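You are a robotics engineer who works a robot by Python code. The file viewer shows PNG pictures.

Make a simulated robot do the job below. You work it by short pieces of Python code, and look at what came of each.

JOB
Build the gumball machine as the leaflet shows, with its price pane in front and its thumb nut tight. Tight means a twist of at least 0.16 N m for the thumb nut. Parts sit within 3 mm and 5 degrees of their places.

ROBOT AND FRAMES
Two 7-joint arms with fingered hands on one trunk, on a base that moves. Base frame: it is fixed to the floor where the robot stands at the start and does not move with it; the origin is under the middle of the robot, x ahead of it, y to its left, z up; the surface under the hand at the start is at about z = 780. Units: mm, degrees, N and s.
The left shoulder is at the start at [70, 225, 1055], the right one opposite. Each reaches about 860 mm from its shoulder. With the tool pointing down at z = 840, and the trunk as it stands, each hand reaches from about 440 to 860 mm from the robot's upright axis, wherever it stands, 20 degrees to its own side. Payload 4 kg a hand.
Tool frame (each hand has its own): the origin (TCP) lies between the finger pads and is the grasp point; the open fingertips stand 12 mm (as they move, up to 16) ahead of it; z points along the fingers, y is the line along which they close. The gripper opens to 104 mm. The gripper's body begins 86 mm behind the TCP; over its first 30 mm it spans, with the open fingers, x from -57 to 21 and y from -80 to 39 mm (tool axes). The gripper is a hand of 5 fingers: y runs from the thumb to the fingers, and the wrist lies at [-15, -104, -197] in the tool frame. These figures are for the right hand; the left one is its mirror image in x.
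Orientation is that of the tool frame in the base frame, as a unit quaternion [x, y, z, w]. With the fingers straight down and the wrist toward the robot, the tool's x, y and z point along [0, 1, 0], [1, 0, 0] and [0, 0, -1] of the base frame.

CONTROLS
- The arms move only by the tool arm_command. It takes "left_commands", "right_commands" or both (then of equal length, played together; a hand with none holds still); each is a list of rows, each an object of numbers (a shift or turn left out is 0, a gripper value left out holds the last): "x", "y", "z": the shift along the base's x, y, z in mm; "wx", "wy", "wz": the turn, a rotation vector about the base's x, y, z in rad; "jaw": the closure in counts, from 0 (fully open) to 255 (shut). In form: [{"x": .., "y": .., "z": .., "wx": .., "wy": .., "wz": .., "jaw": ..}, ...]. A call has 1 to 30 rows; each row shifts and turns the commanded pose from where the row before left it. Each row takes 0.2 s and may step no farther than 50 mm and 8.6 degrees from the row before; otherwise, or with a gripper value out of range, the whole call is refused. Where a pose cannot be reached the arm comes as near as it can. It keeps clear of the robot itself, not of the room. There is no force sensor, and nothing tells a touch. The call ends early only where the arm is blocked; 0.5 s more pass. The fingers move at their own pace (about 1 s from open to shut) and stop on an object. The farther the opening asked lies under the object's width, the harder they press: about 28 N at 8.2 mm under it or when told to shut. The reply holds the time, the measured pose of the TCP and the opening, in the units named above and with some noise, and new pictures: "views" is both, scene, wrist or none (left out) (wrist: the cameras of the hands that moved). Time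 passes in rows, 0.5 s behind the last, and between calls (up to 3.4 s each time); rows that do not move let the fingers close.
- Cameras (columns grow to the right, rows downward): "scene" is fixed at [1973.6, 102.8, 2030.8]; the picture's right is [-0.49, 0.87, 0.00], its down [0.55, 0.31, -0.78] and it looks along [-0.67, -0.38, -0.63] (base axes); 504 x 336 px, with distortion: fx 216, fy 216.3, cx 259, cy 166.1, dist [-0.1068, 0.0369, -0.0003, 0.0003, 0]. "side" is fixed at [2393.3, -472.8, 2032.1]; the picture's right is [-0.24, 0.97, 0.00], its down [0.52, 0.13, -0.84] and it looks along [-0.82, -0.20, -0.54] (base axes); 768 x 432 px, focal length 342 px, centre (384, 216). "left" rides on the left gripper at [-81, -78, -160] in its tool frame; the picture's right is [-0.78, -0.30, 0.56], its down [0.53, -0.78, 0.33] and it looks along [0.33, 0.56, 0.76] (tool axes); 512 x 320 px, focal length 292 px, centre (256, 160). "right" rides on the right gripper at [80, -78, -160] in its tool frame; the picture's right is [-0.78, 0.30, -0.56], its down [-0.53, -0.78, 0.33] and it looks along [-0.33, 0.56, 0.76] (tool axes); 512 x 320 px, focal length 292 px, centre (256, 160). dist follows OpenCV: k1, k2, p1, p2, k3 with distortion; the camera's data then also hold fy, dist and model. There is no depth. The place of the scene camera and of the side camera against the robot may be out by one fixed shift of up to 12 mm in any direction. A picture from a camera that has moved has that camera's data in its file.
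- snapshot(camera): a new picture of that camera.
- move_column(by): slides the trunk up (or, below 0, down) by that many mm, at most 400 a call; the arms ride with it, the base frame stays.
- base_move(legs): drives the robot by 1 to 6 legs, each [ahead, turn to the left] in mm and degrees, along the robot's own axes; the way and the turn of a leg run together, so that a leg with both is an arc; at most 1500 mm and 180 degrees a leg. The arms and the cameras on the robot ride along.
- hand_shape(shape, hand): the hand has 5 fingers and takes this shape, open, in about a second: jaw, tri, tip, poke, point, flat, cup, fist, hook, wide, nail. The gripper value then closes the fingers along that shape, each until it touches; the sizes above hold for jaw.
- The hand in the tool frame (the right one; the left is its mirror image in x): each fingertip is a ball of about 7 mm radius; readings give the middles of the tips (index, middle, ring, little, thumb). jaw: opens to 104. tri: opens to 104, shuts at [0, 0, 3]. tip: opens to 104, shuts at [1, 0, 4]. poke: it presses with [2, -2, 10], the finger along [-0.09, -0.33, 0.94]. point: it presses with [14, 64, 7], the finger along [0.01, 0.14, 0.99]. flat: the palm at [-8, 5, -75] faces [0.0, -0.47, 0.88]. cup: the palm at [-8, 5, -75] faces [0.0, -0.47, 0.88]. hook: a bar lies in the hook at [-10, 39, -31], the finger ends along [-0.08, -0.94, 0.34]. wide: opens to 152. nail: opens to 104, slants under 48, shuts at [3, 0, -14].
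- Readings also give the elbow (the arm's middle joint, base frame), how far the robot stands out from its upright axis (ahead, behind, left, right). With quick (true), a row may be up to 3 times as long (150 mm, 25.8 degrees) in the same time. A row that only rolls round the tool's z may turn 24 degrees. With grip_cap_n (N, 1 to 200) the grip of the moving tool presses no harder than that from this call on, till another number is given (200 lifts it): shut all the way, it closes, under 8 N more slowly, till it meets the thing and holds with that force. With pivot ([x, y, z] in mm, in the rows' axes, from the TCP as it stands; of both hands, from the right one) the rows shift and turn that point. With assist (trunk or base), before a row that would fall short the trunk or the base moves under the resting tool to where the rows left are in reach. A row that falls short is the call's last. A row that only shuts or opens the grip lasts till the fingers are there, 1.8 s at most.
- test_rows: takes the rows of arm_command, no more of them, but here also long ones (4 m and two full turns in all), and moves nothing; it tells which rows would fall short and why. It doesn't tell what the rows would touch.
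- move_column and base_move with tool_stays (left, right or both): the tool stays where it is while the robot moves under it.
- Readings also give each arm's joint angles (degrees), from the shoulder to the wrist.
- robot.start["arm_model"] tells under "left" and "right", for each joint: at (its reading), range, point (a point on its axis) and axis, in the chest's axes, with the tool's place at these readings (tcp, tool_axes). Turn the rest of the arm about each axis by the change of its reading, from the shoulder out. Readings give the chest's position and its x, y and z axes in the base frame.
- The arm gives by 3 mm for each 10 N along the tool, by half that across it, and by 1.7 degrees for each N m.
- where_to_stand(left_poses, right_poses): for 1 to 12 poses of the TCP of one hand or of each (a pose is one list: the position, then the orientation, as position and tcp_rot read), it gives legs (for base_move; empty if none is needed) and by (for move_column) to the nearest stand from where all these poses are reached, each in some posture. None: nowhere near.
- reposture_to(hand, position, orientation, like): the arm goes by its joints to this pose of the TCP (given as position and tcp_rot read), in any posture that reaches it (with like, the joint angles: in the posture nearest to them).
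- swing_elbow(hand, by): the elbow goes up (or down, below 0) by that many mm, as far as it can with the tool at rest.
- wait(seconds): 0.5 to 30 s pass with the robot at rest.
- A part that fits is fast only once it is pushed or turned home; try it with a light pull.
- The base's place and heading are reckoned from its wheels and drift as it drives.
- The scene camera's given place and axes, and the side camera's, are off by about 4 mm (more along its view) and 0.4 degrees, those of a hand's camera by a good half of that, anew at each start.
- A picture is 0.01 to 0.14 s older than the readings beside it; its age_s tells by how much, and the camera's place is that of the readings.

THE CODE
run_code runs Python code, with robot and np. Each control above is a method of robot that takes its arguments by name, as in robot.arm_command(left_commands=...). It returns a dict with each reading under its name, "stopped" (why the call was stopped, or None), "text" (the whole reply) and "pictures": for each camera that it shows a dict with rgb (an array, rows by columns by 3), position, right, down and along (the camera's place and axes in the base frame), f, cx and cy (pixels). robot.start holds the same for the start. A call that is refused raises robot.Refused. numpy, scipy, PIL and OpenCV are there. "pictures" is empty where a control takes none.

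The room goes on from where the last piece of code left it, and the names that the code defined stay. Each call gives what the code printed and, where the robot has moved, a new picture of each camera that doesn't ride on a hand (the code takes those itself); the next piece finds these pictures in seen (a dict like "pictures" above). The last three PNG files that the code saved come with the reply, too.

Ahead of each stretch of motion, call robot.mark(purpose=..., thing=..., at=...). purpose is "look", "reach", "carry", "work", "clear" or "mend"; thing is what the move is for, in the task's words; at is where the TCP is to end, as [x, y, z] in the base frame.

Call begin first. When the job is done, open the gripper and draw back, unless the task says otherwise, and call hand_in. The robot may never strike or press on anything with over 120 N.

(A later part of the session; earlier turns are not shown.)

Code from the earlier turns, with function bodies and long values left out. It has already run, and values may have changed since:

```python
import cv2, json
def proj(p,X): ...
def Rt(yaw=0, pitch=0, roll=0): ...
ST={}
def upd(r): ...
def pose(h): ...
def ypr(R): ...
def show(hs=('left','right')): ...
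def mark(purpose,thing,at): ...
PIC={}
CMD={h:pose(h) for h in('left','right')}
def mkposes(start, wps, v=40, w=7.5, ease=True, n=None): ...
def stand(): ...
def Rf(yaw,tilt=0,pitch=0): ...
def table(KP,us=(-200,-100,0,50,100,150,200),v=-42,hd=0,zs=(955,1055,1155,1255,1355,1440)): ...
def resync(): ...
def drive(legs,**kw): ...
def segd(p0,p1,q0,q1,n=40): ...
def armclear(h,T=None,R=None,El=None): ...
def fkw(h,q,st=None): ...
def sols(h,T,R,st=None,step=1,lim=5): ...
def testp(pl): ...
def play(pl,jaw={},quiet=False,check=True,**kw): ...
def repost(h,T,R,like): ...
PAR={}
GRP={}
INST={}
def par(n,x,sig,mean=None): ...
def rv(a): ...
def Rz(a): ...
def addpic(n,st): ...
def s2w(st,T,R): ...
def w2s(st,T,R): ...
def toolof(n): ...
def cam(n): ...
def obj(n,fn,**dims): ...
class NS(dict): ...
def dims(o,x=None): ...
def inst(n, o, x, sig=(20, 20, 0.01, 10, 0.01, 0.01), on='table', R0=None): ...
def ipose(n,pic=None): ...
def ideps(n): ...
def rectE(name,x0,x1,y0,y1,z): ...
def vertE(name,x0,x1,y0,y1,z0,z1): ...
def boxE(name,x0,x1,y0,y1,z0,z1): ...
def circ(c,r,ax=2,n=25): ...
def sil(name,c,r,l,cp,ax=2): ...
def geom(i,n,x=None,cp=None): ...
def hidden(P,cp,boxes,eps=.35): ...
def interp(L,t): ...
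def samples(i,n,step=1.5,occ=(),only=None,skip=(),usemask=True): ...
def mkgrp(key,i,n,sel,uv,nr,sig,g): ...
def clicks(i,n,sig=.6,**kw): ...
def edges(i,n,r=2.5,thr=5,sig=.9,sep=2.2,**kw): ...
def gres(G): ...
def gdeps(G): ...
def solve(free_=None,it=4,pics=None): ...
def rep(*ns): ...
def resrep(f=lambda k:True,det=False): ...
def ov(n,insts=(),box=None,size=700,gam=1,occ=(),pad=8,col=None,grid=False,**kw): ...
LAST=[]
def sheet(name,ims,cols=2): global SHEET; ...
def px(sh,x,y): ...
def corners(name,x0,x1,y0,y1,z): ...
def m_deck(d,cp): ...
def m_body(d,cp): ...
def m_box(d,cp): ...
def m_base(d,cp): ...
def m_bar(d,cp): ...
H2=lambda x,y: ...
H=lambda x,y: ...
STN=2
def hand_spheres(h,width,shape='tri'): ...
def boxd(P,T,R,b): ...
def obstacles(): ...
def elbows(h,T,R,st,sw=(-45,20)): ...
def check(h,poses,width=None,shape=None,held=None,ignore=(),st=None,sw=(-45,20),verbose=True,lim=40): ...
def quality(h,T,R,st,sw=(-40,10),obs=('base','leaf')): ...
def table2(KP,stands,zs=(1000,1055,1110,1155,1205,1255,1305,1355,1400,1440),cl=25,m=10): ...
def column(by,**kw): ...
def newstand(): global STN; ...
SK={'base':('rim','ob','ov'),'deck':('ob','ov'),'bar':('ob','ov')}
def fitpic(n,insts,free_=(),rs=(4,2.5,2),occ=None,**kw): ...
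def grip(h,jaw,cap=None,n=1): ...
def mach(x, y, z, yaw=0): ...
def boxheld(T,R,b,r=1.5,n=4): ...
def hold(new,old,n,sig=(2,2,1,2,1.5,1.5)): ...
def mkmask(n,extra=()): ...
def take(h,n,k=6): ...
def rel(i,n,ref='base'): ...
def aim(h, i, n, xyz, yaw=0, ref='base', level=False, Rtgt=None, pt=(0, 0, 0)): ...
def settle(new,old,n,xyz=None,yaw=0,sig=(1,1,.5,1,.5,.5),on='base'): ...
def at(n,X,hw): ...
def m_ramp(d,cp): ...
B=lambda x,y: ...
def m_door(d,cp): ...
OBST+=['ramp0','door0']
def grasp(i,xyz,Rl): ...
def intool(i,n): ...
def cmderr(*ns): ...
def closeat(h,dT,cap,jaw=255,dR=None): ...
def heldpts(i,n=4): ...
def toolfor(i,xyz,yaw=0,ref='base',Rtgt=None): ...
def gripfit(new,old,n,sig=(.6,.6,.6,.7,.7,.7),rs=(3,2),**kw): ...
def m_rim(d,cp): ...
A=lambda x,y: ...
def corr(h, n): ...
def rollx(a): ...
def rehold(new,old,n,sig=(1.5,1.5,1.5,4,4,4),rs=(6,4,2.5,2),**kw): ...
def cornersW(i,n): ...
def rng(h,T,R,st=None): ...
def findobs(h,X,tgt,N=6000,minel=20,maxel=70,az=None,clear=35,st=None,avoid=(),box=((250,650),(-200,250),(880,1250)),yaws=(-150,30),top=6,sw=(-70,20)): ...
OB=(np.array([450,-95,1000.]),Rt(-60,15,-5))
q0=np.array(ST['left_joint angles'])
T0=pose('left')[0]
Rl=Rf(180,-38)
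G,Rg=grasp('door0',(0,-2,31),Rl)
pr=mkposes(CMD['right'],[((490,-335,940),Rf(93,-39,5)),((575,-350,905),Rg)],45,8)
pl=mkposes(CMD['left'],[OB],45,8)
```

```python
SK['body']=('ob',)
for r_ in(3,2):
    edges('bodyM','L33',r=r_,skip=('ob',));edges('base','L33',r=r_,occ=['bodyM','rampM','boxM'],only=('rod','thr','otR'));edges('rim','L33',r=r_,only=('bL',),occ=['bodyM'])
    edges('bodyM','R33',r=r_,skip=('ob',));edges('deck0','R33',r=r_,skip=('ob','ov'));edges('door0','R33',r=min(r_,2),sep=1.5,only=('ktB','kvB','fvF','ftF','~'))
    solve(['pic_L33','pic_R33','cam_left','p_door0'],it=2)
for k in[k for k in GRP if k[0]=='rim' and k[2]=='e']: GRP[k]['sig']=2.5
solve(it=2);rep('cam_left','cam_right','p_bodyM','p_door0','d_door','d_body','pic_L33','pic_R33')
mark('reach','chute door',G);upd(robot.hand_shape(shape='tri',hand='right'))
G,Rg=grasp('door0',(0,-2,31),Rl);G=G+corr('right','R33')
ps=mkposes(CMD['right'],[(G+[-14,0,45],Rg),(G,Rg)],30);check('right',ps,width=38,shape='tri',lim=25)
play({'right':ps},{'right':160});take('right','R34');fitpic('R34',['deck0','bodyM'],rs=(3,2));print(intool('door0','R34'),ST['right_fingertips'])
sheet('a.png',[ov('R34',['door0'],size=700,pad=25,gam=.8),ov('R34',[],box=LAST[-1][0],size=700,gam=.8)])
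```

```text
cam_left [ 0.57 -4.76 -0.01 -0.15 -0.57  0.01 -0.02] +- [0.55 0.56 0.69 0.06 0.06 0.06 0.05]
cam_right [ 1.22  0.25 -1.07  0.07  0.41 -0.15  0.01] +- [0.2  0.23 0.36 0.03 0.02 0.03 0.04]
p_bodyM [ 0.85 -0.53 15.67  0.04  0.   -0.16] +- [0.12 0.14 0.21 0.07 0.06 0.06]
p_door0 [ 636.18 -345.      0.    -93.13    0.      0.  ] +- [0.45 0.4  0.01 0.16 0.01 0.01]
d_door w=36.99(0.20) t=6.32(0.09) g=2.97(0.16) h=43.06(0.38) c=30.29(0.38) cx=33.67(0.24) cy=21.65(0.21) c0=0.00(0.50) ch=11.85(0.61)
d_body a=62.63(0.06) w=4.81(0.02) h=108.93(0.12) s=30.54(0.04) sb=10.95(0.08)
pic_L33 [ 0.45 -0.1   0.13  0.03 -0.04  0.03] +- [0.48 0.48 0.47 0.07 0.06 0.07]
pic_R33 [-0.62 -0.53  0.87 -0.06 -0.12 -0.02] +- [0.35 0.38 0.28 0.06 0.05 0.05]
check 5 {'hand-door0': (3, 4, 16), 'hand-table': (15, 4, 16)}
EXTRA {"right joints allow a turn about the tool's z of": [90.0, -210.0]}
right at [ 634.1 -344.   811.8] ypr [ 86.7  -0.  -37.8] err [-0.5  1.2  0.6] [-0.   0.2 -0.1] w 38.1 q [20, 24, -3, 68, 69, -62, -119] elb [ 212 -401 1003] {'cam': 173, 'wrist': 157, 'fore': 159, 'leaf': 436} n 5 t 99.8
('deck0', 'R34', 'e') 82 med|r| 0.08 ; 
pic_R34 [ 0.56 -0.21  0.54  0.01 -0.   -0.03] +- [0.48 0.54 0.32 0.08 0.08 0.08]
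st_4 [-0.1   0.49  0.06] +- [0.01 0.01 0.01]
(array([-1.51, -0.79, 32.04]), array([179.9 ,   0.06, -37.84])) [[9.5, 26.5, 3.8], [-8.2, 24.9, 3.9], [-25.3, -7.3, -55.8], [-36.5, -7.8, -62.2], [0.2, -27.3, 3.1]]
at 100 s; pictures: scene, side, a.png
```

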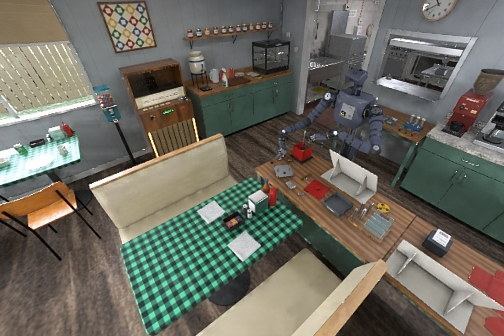

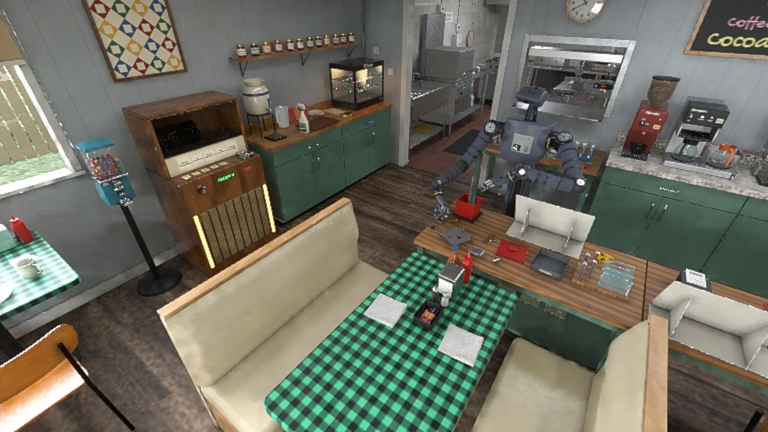

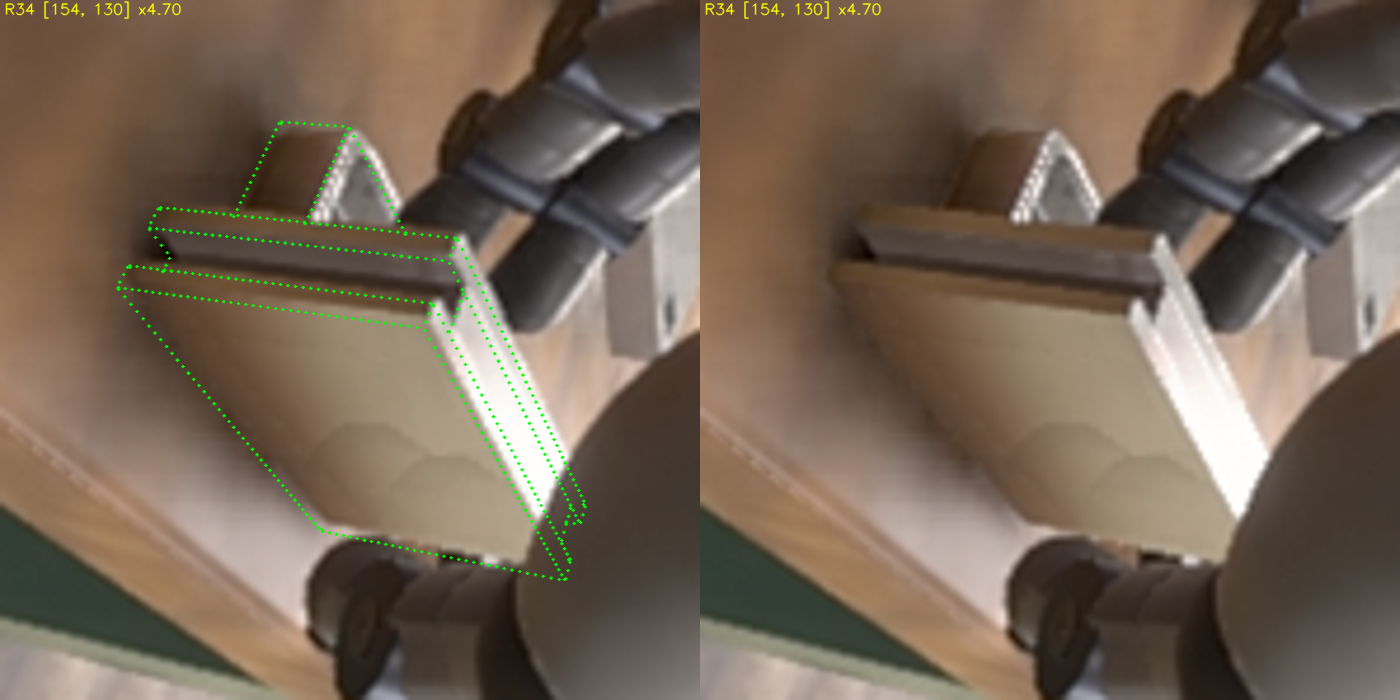

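```python
A=lambda x,y:px('a',x,y)
clicks('door0','R34',oFR=A(1160,235),oBR=A(1130,317),bBR=A(827,282),bBL=A(1028,523),bFR=A(868,206))
GRP.pop(('door0','R33','e'));PIC['R13']['tips']=[[9,37,4],[-9,37,4],[-25,-7,-55],[-36,-8,-62],[0,-37,3]];mkmask('R13')
for it in range(3):
    solve(['d_door','p_door0','pic_R34'],it=2)
    edges('door0','R34',r=2,sep=1.8,only=('kv','fv','ktB','ftF','kbB'));edges('door0','R13',r=1.5,sep=1.5,only=('~',))
solve(['d_door','p_door0','pic_R34'],it=2)
rep('d_door','p_door0','pic_R34');resrep(lambda k:k[0]=='door0' and k[1] in('R34','R13'),True);p,a=intool('door0','R34');print(p,a)
closeat('right',Rz(-93)@[-.7-p[0],0,31.3-p[2]],20);take('right','R35')
sheet('a.png',[ov('R34',['door0'],size=700,pad=15,gam=.8),ov('R35',['door0'],box=LAST[-1][0],size=700,gam=.8)])
```

```text
d_door w=36.99(0.16) t=6.07(0.07) g=3.04(0.04) h=42.80(0.21) c=30.29(0.37) cx=33.79(0.20) cy=21.71(0.20) c0=0.00(0.50) ch=11.39(0.50)
p_door0 [ 636.4  -345.14    0.    -93.23    0.      0.  ] +- [0.17 0.04 0.01 0.1  0.01 0.01]
pic_R34 [-0.18 -1.73  0.57  0.09 -0.02  0.04] +- [0.37 0.2  0.25 0.06 0.08 0.06]
('door0', 'R13', 'c') 14 med|r| 0.17 [-0.3  0.  -0.   0.1 -0.   0.6 -0.4 -0.2  0.4  0.1  0.3  0.9 -0.2 -0. ]; ('door0', 'R34', 'c') 10 med|r| 0.43 [-0.1 -0.5 -0.4  0.2 -0.3 -0.6 -0.6  0.3 -0.6 -0.6]; ('door0', 'R34', 'e') {'ftF': (0.75, 9), 'fvFR': (0.25, 22), 'fvBR': (-0.49, 13), 'ktB': (-0.24, 20), 'kbB': (-0.03, 15), 'kvFR': (-0.03, 36), 'kvBR': (0.32, 29), 'kvBL': (-0.18, 11)}
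('door0', 'R13', 'e') {'~ftB': (-0.02, 72), '~ktF': (-0.04, 70)}

[-0.08 -1.67 32.06] [-179.93    0.14  -37.85]
right w 9.0 [[9.1, 12.3, 4.3], [-9.2, 11.8, 2.8], [-25.3, -7.4, -59.9], [-35.9, -6.8, -66.3], [-0.6, -10.8, 3.9]] t 101.9 None
at 102 s; pictures: scene, side, a.png
```

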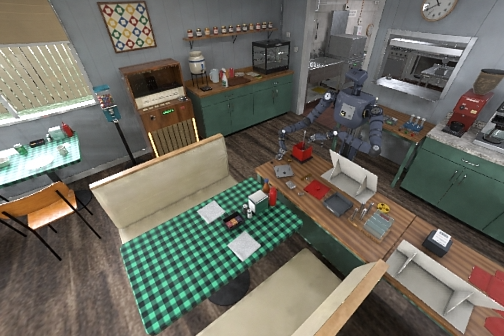

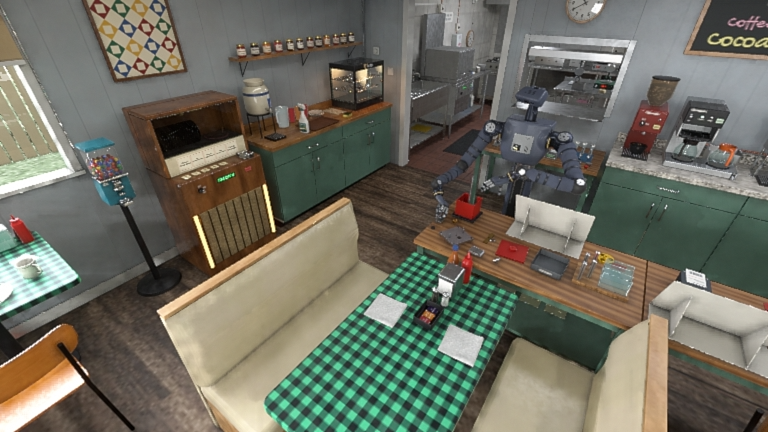

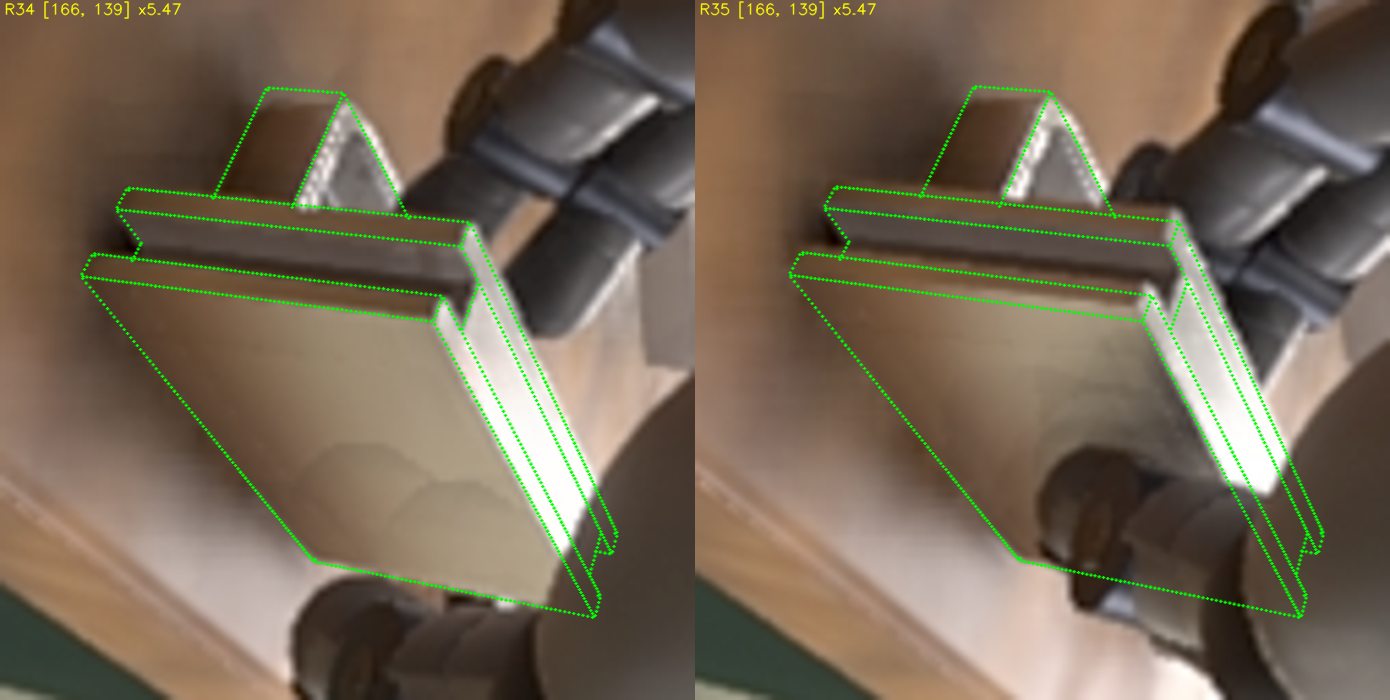

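```python
edges('deck0','R35',skip=('ob','ov'));solve(['pic_R35'],it=2)
hold('doorH','door0','R35',sig=(1,1,1,3,3,3));OBST.remove('door0')
DE=('kv','fv','ktB','ftF','kbB')
for r_ in(3,2): edges('doorH','R35',r=r_,sep=1.8,only=DE);solve(['p_doorH'],it=2)
print(intool('doorH','R35'))
db=dims('body');wx=-(db.a-db.w/2);Hv=toolfor('doorH',(wx,0,db.h+9),ref='bodyM');print(Hv[0],ypr(Hv[1]));T,R=CMD['right']
wp=[(T+[-8,0,60],R),((540,-345,935),Rf(110,-38)),((440,-325,962),Rf(145,-38)),(Hv[0]+[-4,-30,12],Rf(174,-38)),Hv]
ps=mkposes(CMD['right'],wp,45,8.3);r=check('right',ps,width=10,held=heldpts('doorH'),sw=(-80,30),lim=40)
ok=testp({'right':ps+[(Hv[0]-[0,0,80],Hv[1])]})
if ok and min(v[0] for k,v in r.items() if k!='NOIK')>6:
    mark('carry','chute door',Hv[0]-[0,0,80]);play({'right':ps});take('right','R36');take('left','L36')
    def seenby(new,i,n): inst(new,INST[i]['o'],PAR['p_'+i]['x'],PAR['p_'+i]['s'],on='@'+n,R0=INST[i]['R0'])
    seenby('door36','doorH','R36')
    sheet('a.png',[ov('R36',['door36','bodyM'],size=750,pad=45,gam=.8),ov('L36',['door36','bodyM'],size=750,pad=25,gam=.8)])
```

```text
(array([ 0.91, -1.61, 31.38]), array([-179.34,    0.04,  -37.79]))
[ 395.8  -222.83  944.95] [179.08  -0.12 -37.79]
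check 14 {'hand-table': (36, 0, 16), 'held-table': (21, 0, ''), 'hand-bodyM': (34, 13, 16), 'held-bodyM': (9, 13, ''), 'hand-base': (23, 13, 13)}
EXTRA {"right joints allow a turn about the tool's z of": [150.0, -40.0]}
right at [ 396.  -222.6  949. ] ypr [179.1  -0.1 -37.8] err [0.2 0.3 4. ] [-0.  0.  0.] w 9.1 q [35, 47, -44, 99, 107, -104, -147] elb [ 240 -502 1094] {'cam': 98, 'wrist': 20, 'fore': 73, 'leaf': 349} n 14 t 105.2
at 105 s; pictures: scene, side, a.png
```

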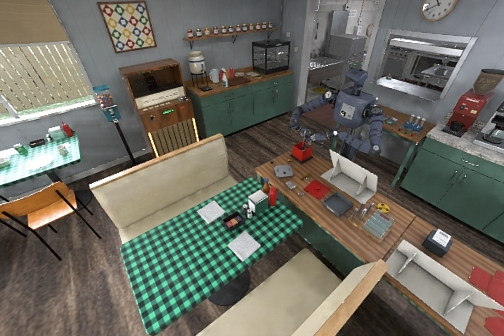

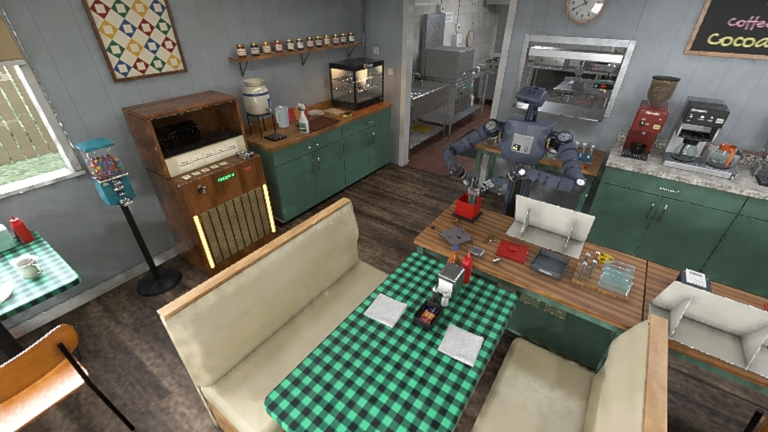

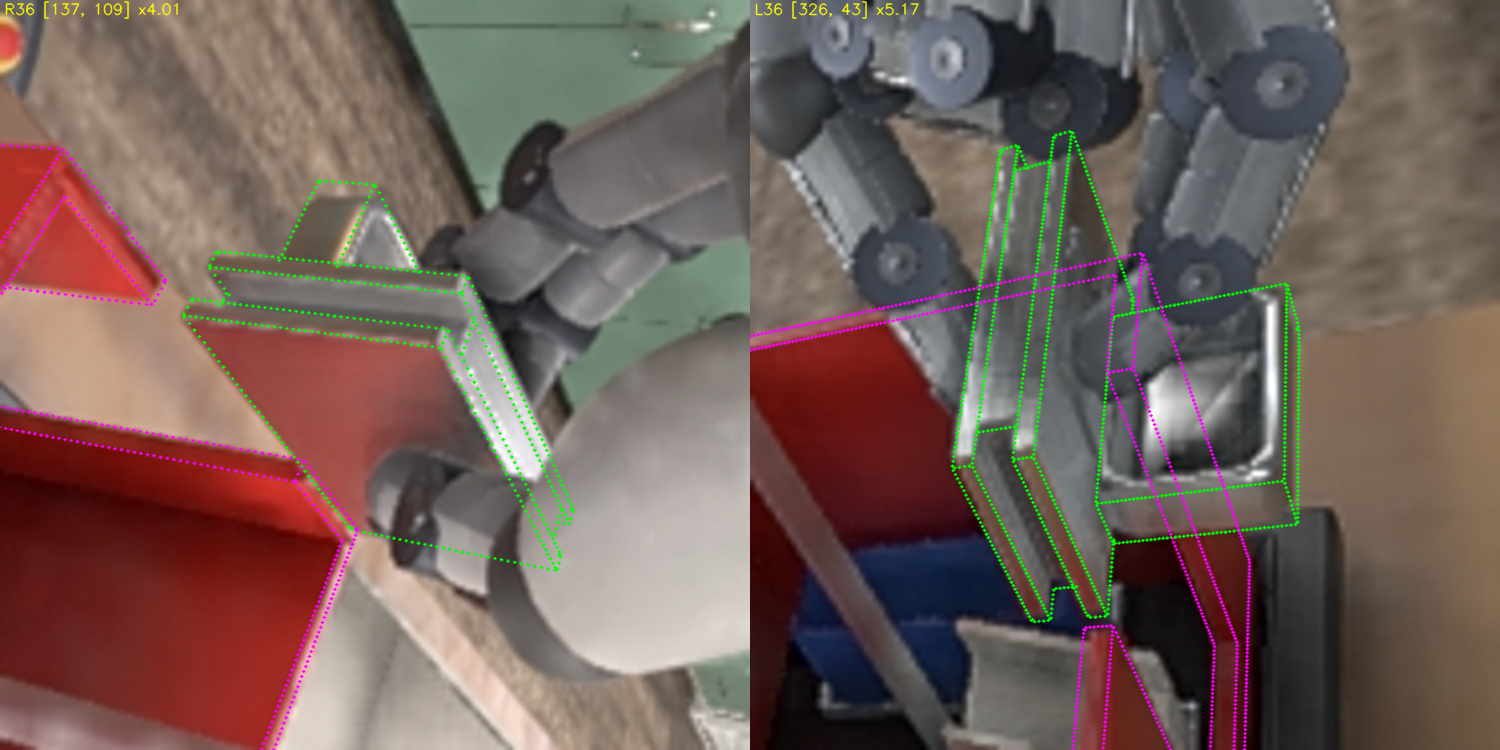

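```python
take('right','R37');take('left','L37')
print(PIC['R37']['position']-PIC['R36']['position'],np.abs(PIC['L37']['rgb'].astype(float)-PIC['L36']['rgb'])[43:190,326:470].mean())
def shiftof(a,b,box):
    f=lambda n:cv2.cvtColor(PIC[n]['rgb'][box[1]:box[3],box[0]:box[2]],cv2.COLOR_RGB2GRAY).astype(np.float32)
    w=np.eye(2,3,dtype=np.float32);cv2.findTransformECC(f(a),f(b),w,cv2.MOTION_TRANSLATION);return w[:,2]
print(shiftof('L36','L37',(360,60,440,140)),shiftof('R36','R37',(100,130,180,260)))
cmderr('R33','R34','R35','R36')
def spheremask(n,other,pad=2):
    # blank the other hand (as at picture `other`) in picture n
    c=cam(n);T,R=toolof(other);h=PIC[other]['hand'];tips=np.array(PIC[other]['tips']);S=hand_spheres(h,max(-tips[4,1]*2-14,0),PIC[other].get('shape','tri'));m=PIC[n]['mask']
    for s in S:
        X=T+R@s[:3];z=(X-c['position'])@c['along']
        if z>30: uv=proj(c,X);cv2.circle(m,(int(uv[0]),int(uv[1])),int((s[3]+pad)*292/z),0,-1)
def joint(new,old,nr,nl,hn,refs,only=None,sig=(1,1,1,2,2,2),rs=(3,2,1.5),sep=1.8,freex=(),skip=()):
    # held part seen in pictures nr, nl; it rides on the hand of picture hn
    x=PAR['p_'+old]['x'];Ri=Rz(x[3])@rv([x[4],x[5],0])@INST[old]['R0'];inst(new,INST[old]['o'],[*x[:3],0,0,0],sig,on='@'+hn,R0=Ri)
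    for r_ in rs:
        for n in(nr,nl):
            if n is None: continue
            for i,kw in refs.items(): edges(i,n,r=max(r_,2),occ=[new]+[j for j in refs if j!=i],**kw)
            edges(new,n,r=r_,sep=sep,only=only,skip=skip,occ=list(refs))
        solve(['p_'+new]+['pic_'+n for n in(nr,nl) if n]+list(freex),it=2)
    resrep(lambda k:k[1] in(nr,nl));rep('p_'+new,*['pic_'+n for n in(nr,nl) if n])
REF={'bodyM':dict(skip=('ob',)),'base':dict(only=('rod','thr'))}
joint('door37','doorH','R37','L37','R37',REF,skip=('u','c'))
print(rel('door37','R37','bodyM'),wx,db.h);resrep(lambda k:k[1] in('R37','L37'),True)
sheet('a.png',[ov('R37',['door37','bodyM'],box=(150,150,230,230),size=700,gam=.8),ov('L37',['door37','bodyM'],box=(360,115,430,185),size=700,gam=.8)])
```

```text
[0. 0. 0.] 0.6096938775510204
[-0. -0.] [-0.  0.]
R33 seen-cmd [-0.46 -0.37 -0.04] [-0.15 -0.11  0.18] reads [-0.4 -0.3 -0.2] [ 0.8  0.6 -1.6]
R34 seen-cmd [ 0.09 -0.44  1.02] [ 0.15  0.14 -0.02] reads [-0.5  1.2  0.6] [1.  1.4 0.3]
R35 seen-cmd [ 0.21 -1.31  1.35] [-0.01  0.17 -0.08] reads [-0.2 -1.7  0.8] [-0.1 -1.2 -0.1]
R36 seen-cmd [ 1.25 -0.02  3.08] [ 0.01  0.05 -0.01] reads [0.2 0.3 4. ] [ 2.3 -0.3  2.1]
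('bodyM', 'R37', 'e') 623 med|r| 0.36 ; ('base', 'R37', 'e') 253 med|r| 0.17 ; ('door37', 'R37', 'e') 162 med|r| 0.22 ; ('bodyM', 'L37', 'e') 455 med|r| 0.18 ; ('base', 'L37', 'e') 233 med|r| 0.15 ; ('door37', 'L37', 'e') 224 med|r| 0.18 ; 
p_door37 [17.37  0.2  25.42 -0.41  0.65 -1.68] +- [0.19 0.14 0.26 0.17 0.2  0.33]
pic_R37 [-0.01  0.43 -0.72  0.02  0.05 -0.08] +- [0.04 0.12 0.12 0.05 0.04 0.05]
pic_L37 [ 0.48  0.42  0.12  0.05  0.01 -0.02] +- [0.16 0.18 0.28 0.06 0.04 0.06]
(array([-58.38,   0.7 , 120.94]), array([-0.18, -0.65,  1.72])) -60.22732567392538 108.93223870027033
('bodyM', 'R37', 'e') {'otR': (0.19, 158), 'otL': (-1.77, 49), 'ovFR': (0.17, 76), 'itR': (0.05, 126), 'itL': (0.68, 44), 'itFL': (-0.96, 10), 'soL': (-0.32, 56), 'siL': (-0.2, 48), 'otFR': (1.09, 24), 'itFR': (1.31, 12), 'siR': (0.6, 18), 'stR': (-1.34, 2)}
('base', 'R37', 'e') {'roda': (-0.05, 110), 'rodb': (0.18, 143)}
('door37', 'R37', 'e') {'fbB': (-0.14, 3), 'fvFR': (-0.1, 25), 'fvBR': (0.42, 31), 'ktB': (-0.23, 5), 'kbB': (0.09, 44), 'kbR': (-0.3, 1), 'kvFR': (-0.14, 20), 'kvBR': (-0.19, 30), 'kvBL': (0.27, 1), '~ktF': (0.64, 2)}
('bodyM', 'L37', 'e') {'otB': (0.0, 36), 'otR': (0.37, 27), 'otL': (-0.22, 74), 'ovFR': (0.61, 4), 'ovFL': (-0.03, 33), 'ovBL': (-0.12, 35), 'itB': (-0.12, 51), 'itR': (-0.13, 37), 'itL': (0.41, 68), 'otFL': (-1.6, 16), 'itFL': (0.52, 14), 'soL': (0.0, 23), 'stL': (1.25, 1), 'otFR': (-1.3, 2), 'siR': (-0.02, 14), 'sbi': (0.0, 20)}
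('base', 'L37', 'e') {'roda': (-0.09, 95), 'rodb': (0.03, 109), 'thra': (0.15, 15), 'thrb': (0.23, 14)}
('door37', 'L37', 'e') {'ftF': (-0.21, 33), 'fbF': (-0.08, 5), 'fvFR': (0.19, 20), 'fvFL': (-0.04, 19), 'fvBL': (0.13, 17), 'ktB': (0.1, 37), 'kbF': (-0.03, 1), 'kvFL': (0.17, 20), 'kvBL': (-0.12, 19), '~ftB': (0.09, 23), '~ktF': (-0.07, 30)}
at 105 s; pictures: a.png
```

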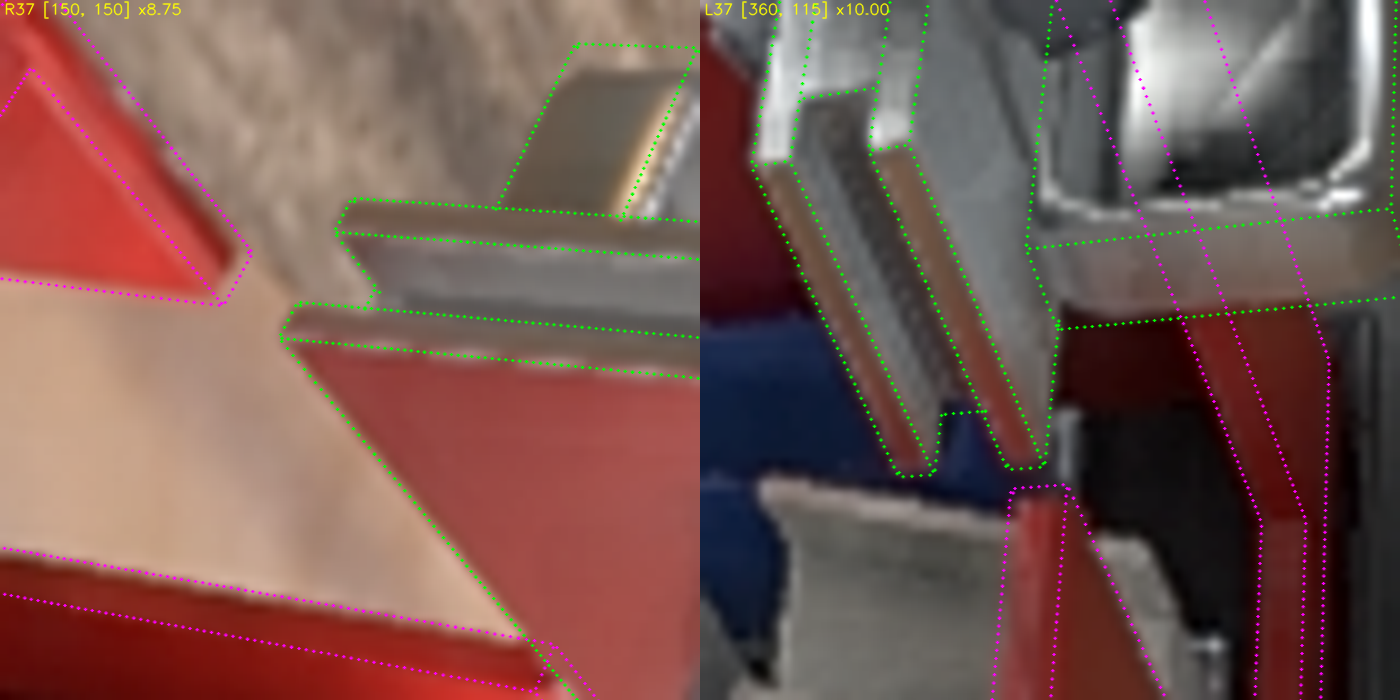

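```python
A1=aim('right','door37','R37',(wx,0,db.h+7.5),ref='bodyM',level=True);A2=aim('right','door37','R37',(wx,0,db.h+3),ref='bodyM',level=True)
play({'right':[A1,A2]});take('right','R38');take('left','L38')
joint('door38','door37','R38','L38','R38',REF,skip=('u','c'),sig=(.5,.5,.5,.8,.8,.8));print(rel('door38','R38','bodyM'));cmderr('R38')
sheet('a.png',[ov('R38',['door38','bodyM'],box=(150,150,230,230),size=600,gam=.8),ov('L38',['door38','bodyM'],box=(360,115,430,185),size=600,gam=.8)])
```

```text
EXTRA {"right joints allow a turn about the tool's z of": [140.0, -40.0]}
right at [ 394.8 -220.1  937.9] ypr [179.1   0.6 -36. ] err [0.5 2.5 1.9] [-0.   0.  -0.1] w 9.1 q [35, 46, -45, 98, 106, -104, -146] elb [ 240 -497 1091] {'cam': 90, 'wrist': 15, 'fore': 65, 'leaf': 340} n 2 t 106.1
('bodyM', 'R38', 'e') 589 med|r| 0.36 ; ('base', 'R38', 'e') 240 med|r| 0.17 ; ('door38', 'R38', 'e') 160 med|r| 0.23 ; ('bodyM', 'L38', 'e') 439 med|r| 0.17 ; ('base', 'L38', 'e') 234 med|r| 0.16 ; ('door38', 'L38', 'e') 203 med|r| 0.18 ; 
p_door38 [17.38  0.11 25.31  0.06  0.07  0.13] +- [0.17 0.13 0.23 0.16 0.19 0.3 ]
pic_R38 [-0.04 -1.26 -0.42  0.04 -0.03 -0.03] +- [0.04 0.12 0.13 0.06 0.04 0.05]
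pic_L38 [ 0.42  0.07  0.13  0.07  0.01 -0.05] +- [0.16 0.18 0.28 0.06 0.04 0.06]
(array([-59.42,   0.34, 110.84]), array([-0.18, -0.03, -0.1 ]))
R38 seen-cmd [1.98 0.87 1.17] [ 0.06  0.08 -0.18] reads [0.5 2.5 1.9] [3.5 1.7 1.3]
at 106 s; pictures: scene, side, a.png
```

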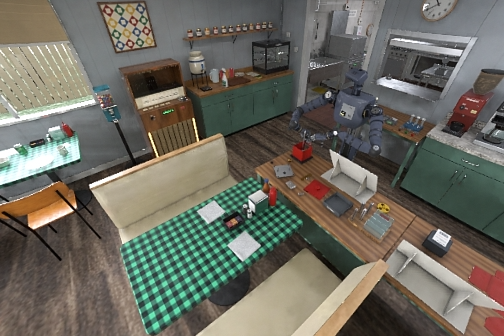

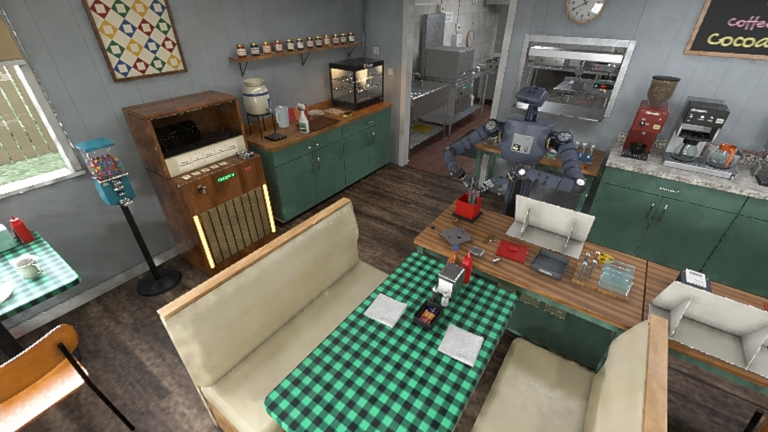

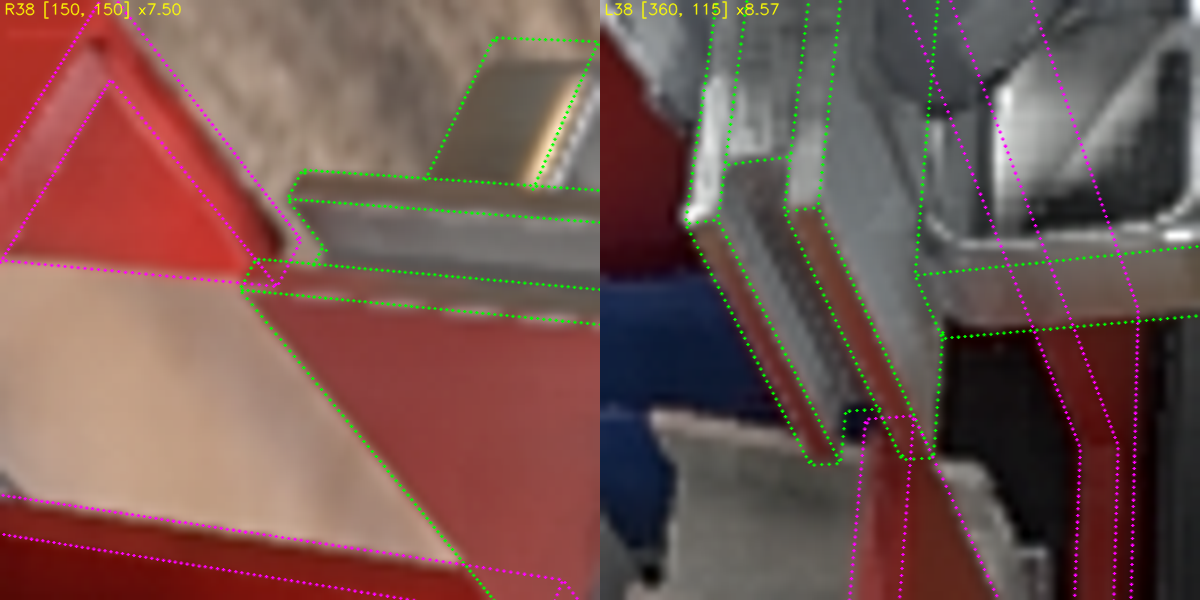

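```python
A1=aim('right','door38','R38',(wx,0,db.h+.5),ref='bodyM');R_=A1[1]
play({'right':[A1,(A1[0]-[0,0,4],R_),(A1[0]-[0,0,12],R_)]});take('right','R39');take('left','L39')
joint('door39','door38','R39','L39','R39',REF,skip=('u','c'),sig=(3,3,3,2,2,2));print(rel('door39','R39','bodyM'));cmderr('R39')
sheet('a.png',[ov('R39',['door39','bodyM'],box=(150,140,290,280),size=600,gam=.8,occ=['door39','bodyM']),ov('L39',['door39','bodyM'],box=(345,70,455,180),size=600,gam=.8,occ=['door39','bodyM'])])
```

```text
EXTRA {"right joints allow a turn about the tool's z of": [150.0, -30.0]}
right at [ 395.1 -221.1  926. ] ypr [179.    0.7 -36.2] err [1.6 1.9 3.4] [ 0.1  0.1 -0.4] w 8.8 q [34, 46, -45, 97, 105, -104, -148] elb [ 238 -495 1092] {'cam': 90, 'wrist': 16, 'fore': 65, 'leaf': 340} n 3 t 107.1
('bodyM', 'R39', 'e') 529 med|r| 0.37 ; ('base', 'R39', 'e') 205 med|r| 0.10 ; ('door39', 'R39', 'e') 112 med|r| 0.48 ; ('bodyM', 'L39', 'e') 399 med|r| 0.48 ; ('base', 'L39', 'e') 236 med|r| 0.37 ; ('door39', 'L39', 'e') 163 med|r| 0.41 ; 
p_door39 [18.3   1.08 25.32  0.56 -0.88  3.57] +- [0.36 0.24 0.47 0.29 0.37 0.79]
pic_R39 [-0.19  1.49 -0.32 -0.3  -0.    0.01] +- [0.04 0.13 0.13 0.05 0.05 0.05]
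pic_L39 [-0.27  1.76 -1.18 -0.09 -0.13 -0.08] +- [0.19 0.24 0.31 0.07 0.05 0.06]
(array([-61.97,   2.4 ,  99.09]), array([-0.12,  1.02, -3.86]))
R39 seen-cmd [1.34 4.13 3.35] [-0.12  0.13 -0.4 ] reads [1.6 1.9 3.4] [1.5 3.4 3.9]
at 107 s; pictures: scene, side, a.png
```

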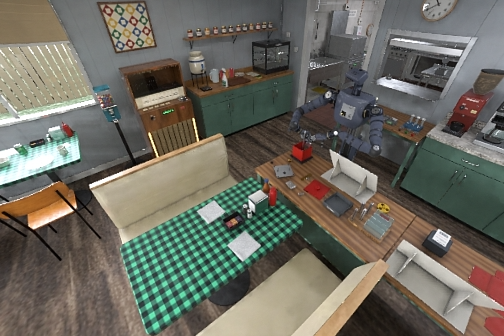

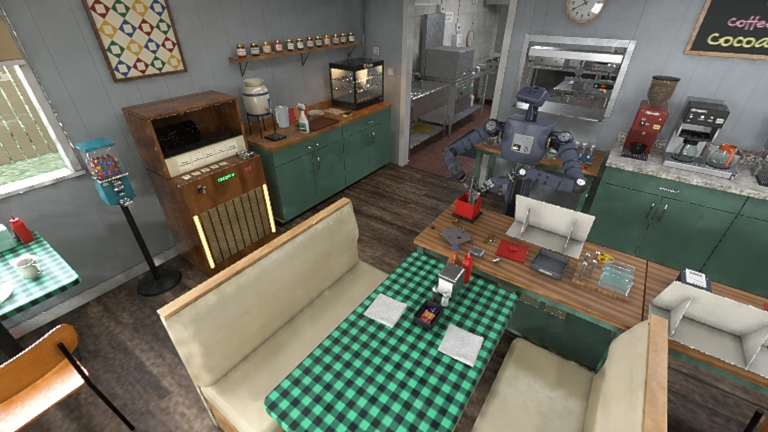

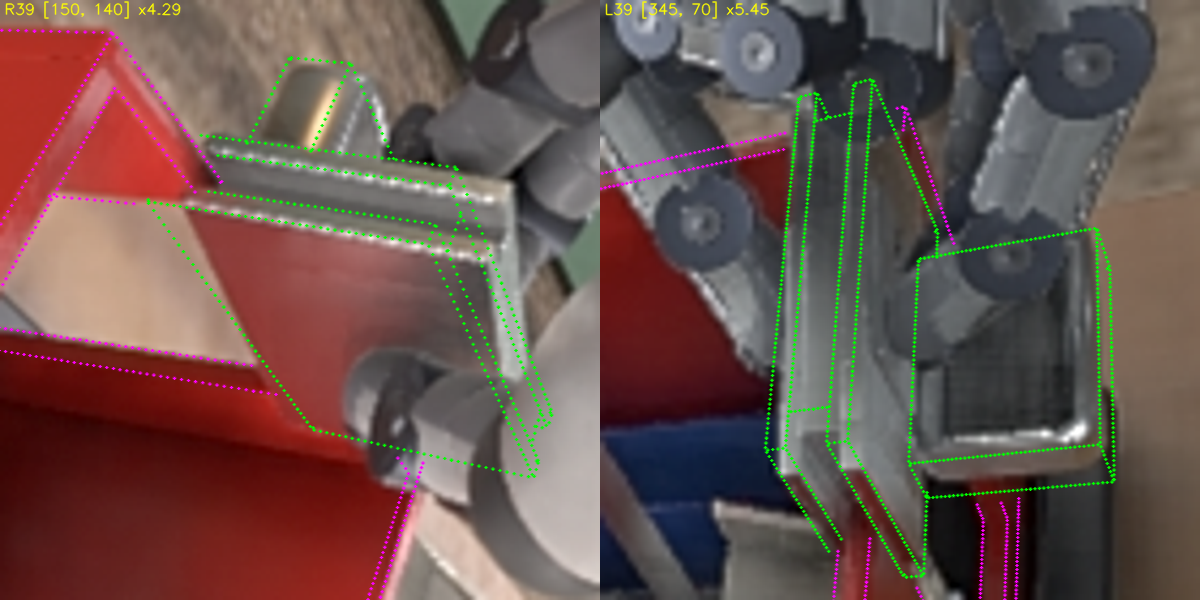

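```python
for k in[k for k in GRP if k[1] in('R39','L39')]: GRP.pop(k)
PAR['pic_R39']['x'][:]=0;PAR['pic_L39']['x'][:]=PAR['pic_L38']['x']
inst('body39','body',PAR['p_bodyM']['x'].copy(),[1.5,1.5,.2,1,.3,.3],on='base')
x=PAR['p_door38']['x'];inst('door39','door',[*x[:3],0,0,0],[10,10,10,20,20,20],on='@R39',R0=Rz(x[3])@rv([x[4],x[5],0])@INST['door38']['R0'])
clicks('door39','R39',oFR=A(513,184),oBR=A(486,263),bBR=A(183,208));clicks('door39','L39',tBL=A(789,470),tFL=A(852,464),uL=A(1085,437))
solve(['p_door39'],it=8)
for r_ in(3,2,1.5):
    for n in('R39','L39'): edges('body39',n,r=max(r_,2),occ=['door39'],skip=('ob',));edges('base',n,r=2.5,occ=['door39','body39'],only=('rod','thr'));edges('door39',n,r=r_,sep=1.8,skip=('u','c'),occ=['body39'])
    solve(['p_door39','p_body39','pic_R39','pic_L39'],it=2)
resrep(lambda k:k[1] in('R39','L39'));rep('p_body39','p_bodyM','p_door39','pic_R39','pic_L39');print(rel('door39','R39','body39'))
def ptsin(i,n,ref,pts):
    T,R=ipose(i,n);Tb,Rb=ipose(ref,n);return ((np.array(pts,float)@R.T+T-Tb)@Rb).round(2)
print(ptsin('door39','R39','body39',[(0,30.3,0),(0,-30.3,0),(0,30.3,43),(0,-30.3,43)]))
sheet('a.png',[ov('R39',['door39','body39'],box=(160,150,280,270),size=700,gam=.8,occ=['door39','body39']),ov('L39',['door39','body39'],box=(345,70,455,190),size=700,gam=.8,occ=['door39','body39']),ov('R39',[],box=(175,160,225,210),size=700,gam=.8),ov('L39',[],box=(365,140,415,190),size=700,gam=.8)])
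```

```text
('door39', 'R39', 'c') 6 med|r| 0.48 ; ('door39', 'L39', 'c') 6 med|r| 0.25 ; ('body39', 'R39', 'e') 532 med|r| 0.20 ; ('base', 'R39', 'e') 205 med|r| 0.19 ; ('door39', 'R39', 'e') 132 med|r| 0.22 ; ('body39', 'L39', 'e') 446 med|r| 0.20 ; ('base', 'L39', 'e') 228 med|r| 0.18 ; ('door39', 'L39', 'e') 195 med|r| 0.20 ; 
p_body39 [ 1.44 -1.56 15.81  0.04  0.66 -0.47] +- [0.21 0.38 0.19 0.08 0.08 0.08]
p_bodyM [ 0.85 -0.53 15.67  0.04  0.   -0.16] +- [0.12 0.14 0.21 0.07 0.06 0.06]
p_door39 [19.48 -0.54 21.58 -1.24  1.31 12.12] +- [0.2  0.18 0.33 0.18 0.19 0.26]
pic_R39 [-0.   -0.75 -0.66  0.09 -0.05  0.02] +- [0.05 0.25 0.26 0.07 0.05 0.07]
pic_L39 [ 0.4   0.23 -0.99 -0.1   0.01 -0.02] +- [0.23 0.32 0.33 0.07 0.05 0.07]
(array([-60.06,  -0.6 , 101.25]), array([  0.35,  -1.72, -12.63]))
[[-60.04  28.97  94.62]
 [-60.07 -30.17 107.87]
 [-61.36  38.36 136.56]
 [-61.39 -20.77 149.81]]
at 107 s; pictures: a.png
```

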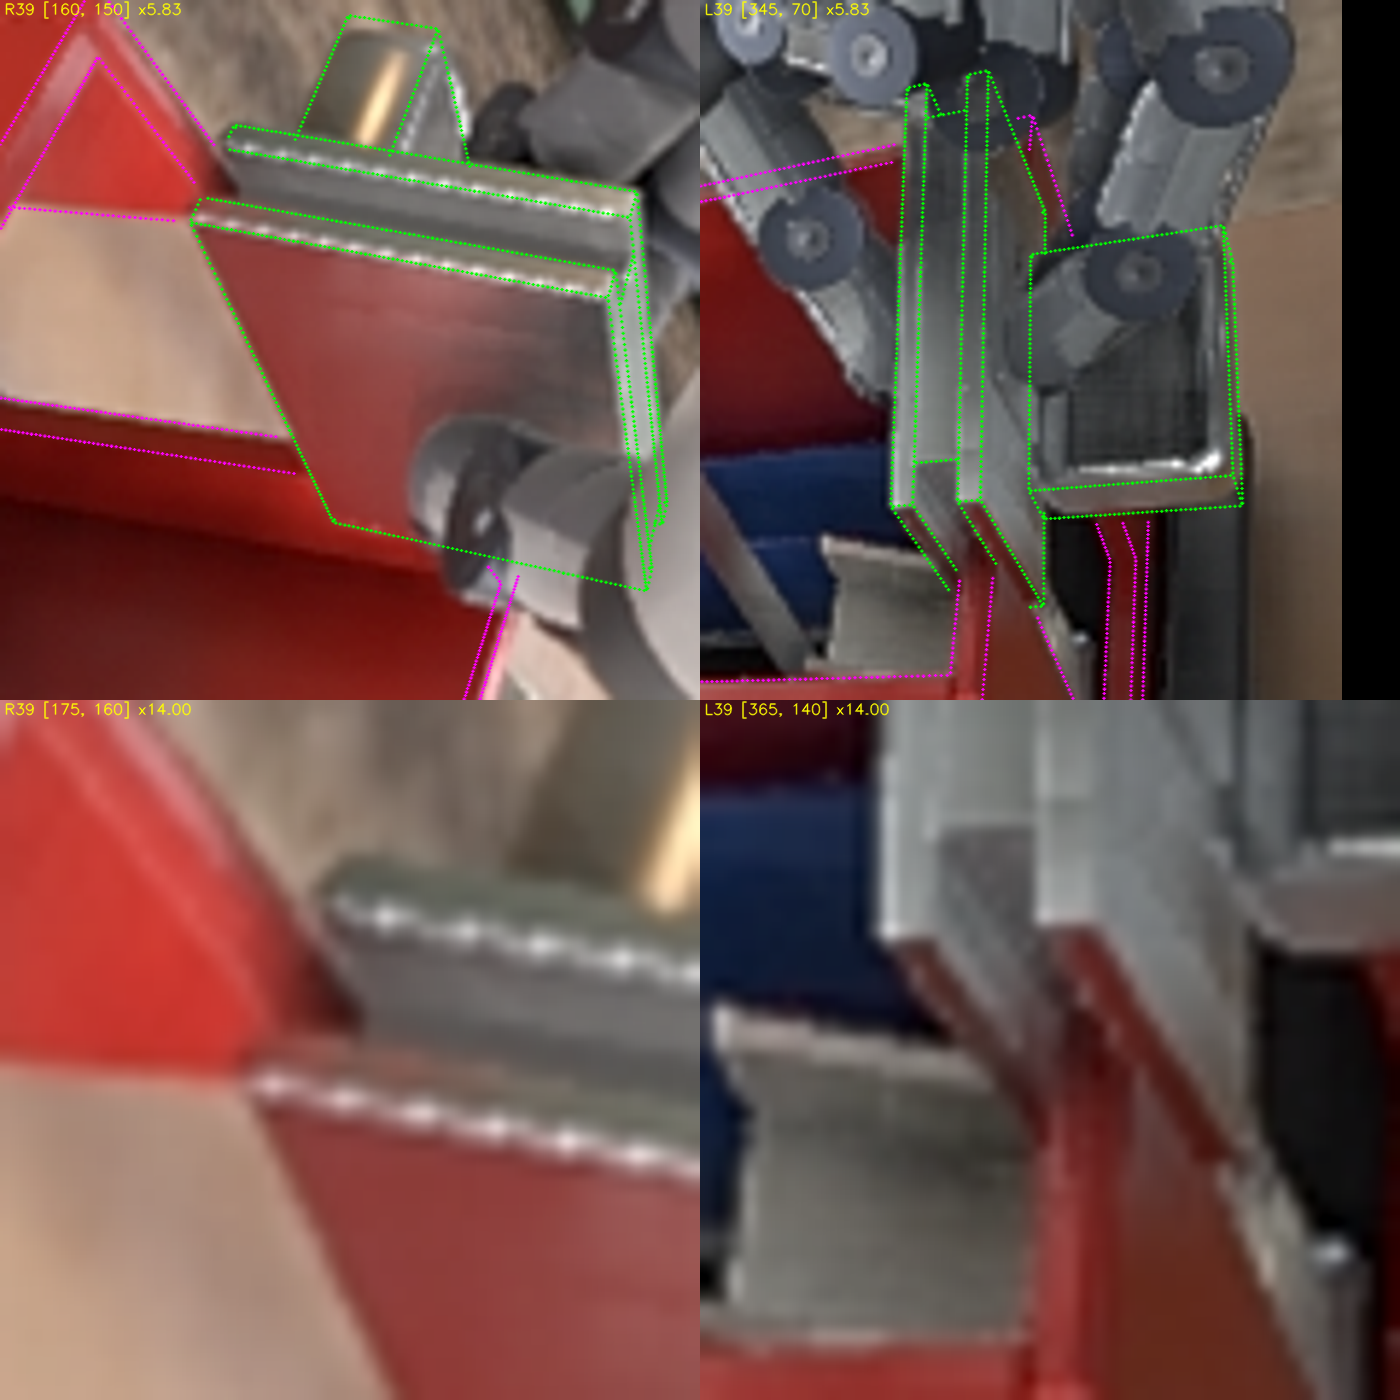

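```python
mark('mend','chute door',CMD['right'][0])
T,R=CMD['right'];Qm=w2s(STN,*ipose('body39'))[1];e39=-corr('right','R39');print(e39)
# the hand is pressed about 2 mm up and 1 mm left of its free place
p1=T+Qm@[0,1.0,9];p2=T+Qm@[0,5.5,17.5];p3=p2+Qm@[0,0,-3];p4=p3+Qm@[0,-2.8,-2.6];p5=p4+Qm@[0,-2.8,-2.4]
play({'right':[(p1,R),(p2,R),(p2,R)]});take('right','R40');take('left','L40')
inst('body40','body',PAR['p_bodyM']['x'].copy(),[1.5,1.5,.2,1,.15,.15],on='base')
BE=dict(skip=('ob','otF','itF','st'))
joint('door40','door39','R40','L40','R40',{'body40':BE,'base':dict(only=('rod','thr'))},skip=('u','c'),sig=(1,1,1,2,2,2),freex=['p_body40']);rep('p_body40')
CP=[(0,30.3,0),(0,-30.3,0)];print(rel('door40','R40','body40'),ptsin('door40','R40','body40',CP))
sheet('a.png',[ov('R40',['door40','body40'],box=(150,150,270,270),size=600,gam=.8,occ=['door40','body40']),ov('L40',['door40','body40'],box=(360,115,430,185),size=600,gam=.8,occ=['door40','body40'])])
```

```text
[1.53 1.89 3.01]
EXTRA {"right joints allow a turn about the tool's z of": [140.0, -40.0]}
right at [ 394.  -216.3  940.3] ypr [179.4   0.7 -36. ] err [0.5 1.3 0.2] [-0.1  0.1 -0. ] w 8.4 q [35, 45, -45, 99, 106, -105, -146] elb [ 242 -496 1091] {'cam': 86, 'wrist': 11, 'fore': 61, 'leaf': 336} n 3 t 108.2
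('body40', 'R40', 'e') 572 med|r| 0.25 ; ('base', 'R40', 'e') 253 med|r| 0.16 ; ('door40', 'R40', 'e') 147 med|r| 0.30 ; ('body40', 'L40', 'e') 415 med|r| 0.16 ; ('base', 'L40', 'e') 232 med|r| 0.13 ; ('door40', 'L40', 'e') 216 med|r| 0.18 ; 
p_door40 [19.89 -0.35 21.99  1.94 -1.36 -4.38] +- [0.19 0.19 0.35 0.21 0.22 0.33]
pic_R40 [ 0.06  0.22 -1.25  0.   -0.07 -0.02] +- [0.05 0.24 0.26 0.07 0.04 0.08]
pic_L40 [ 0.77 -0.38  0.13  0.01 -0.05  0.05] +- [0.23 0.31 0.33 0.07 0.05 0.07]
p_body40 [ 1.39 -1.09 15.77  0.24 -0.05 -0.21] +- [0.18 0.36 0.19 0.09 0.08 0.07]
(array([-61.51,   2.19, 113.56]), array([-0.36,  0.27, -7.89])) [[-61.34  32.2  109.4 ]
 [-61.68 -27.82 117.72]]
at 108 s; pictures: scene, side, a.png
```

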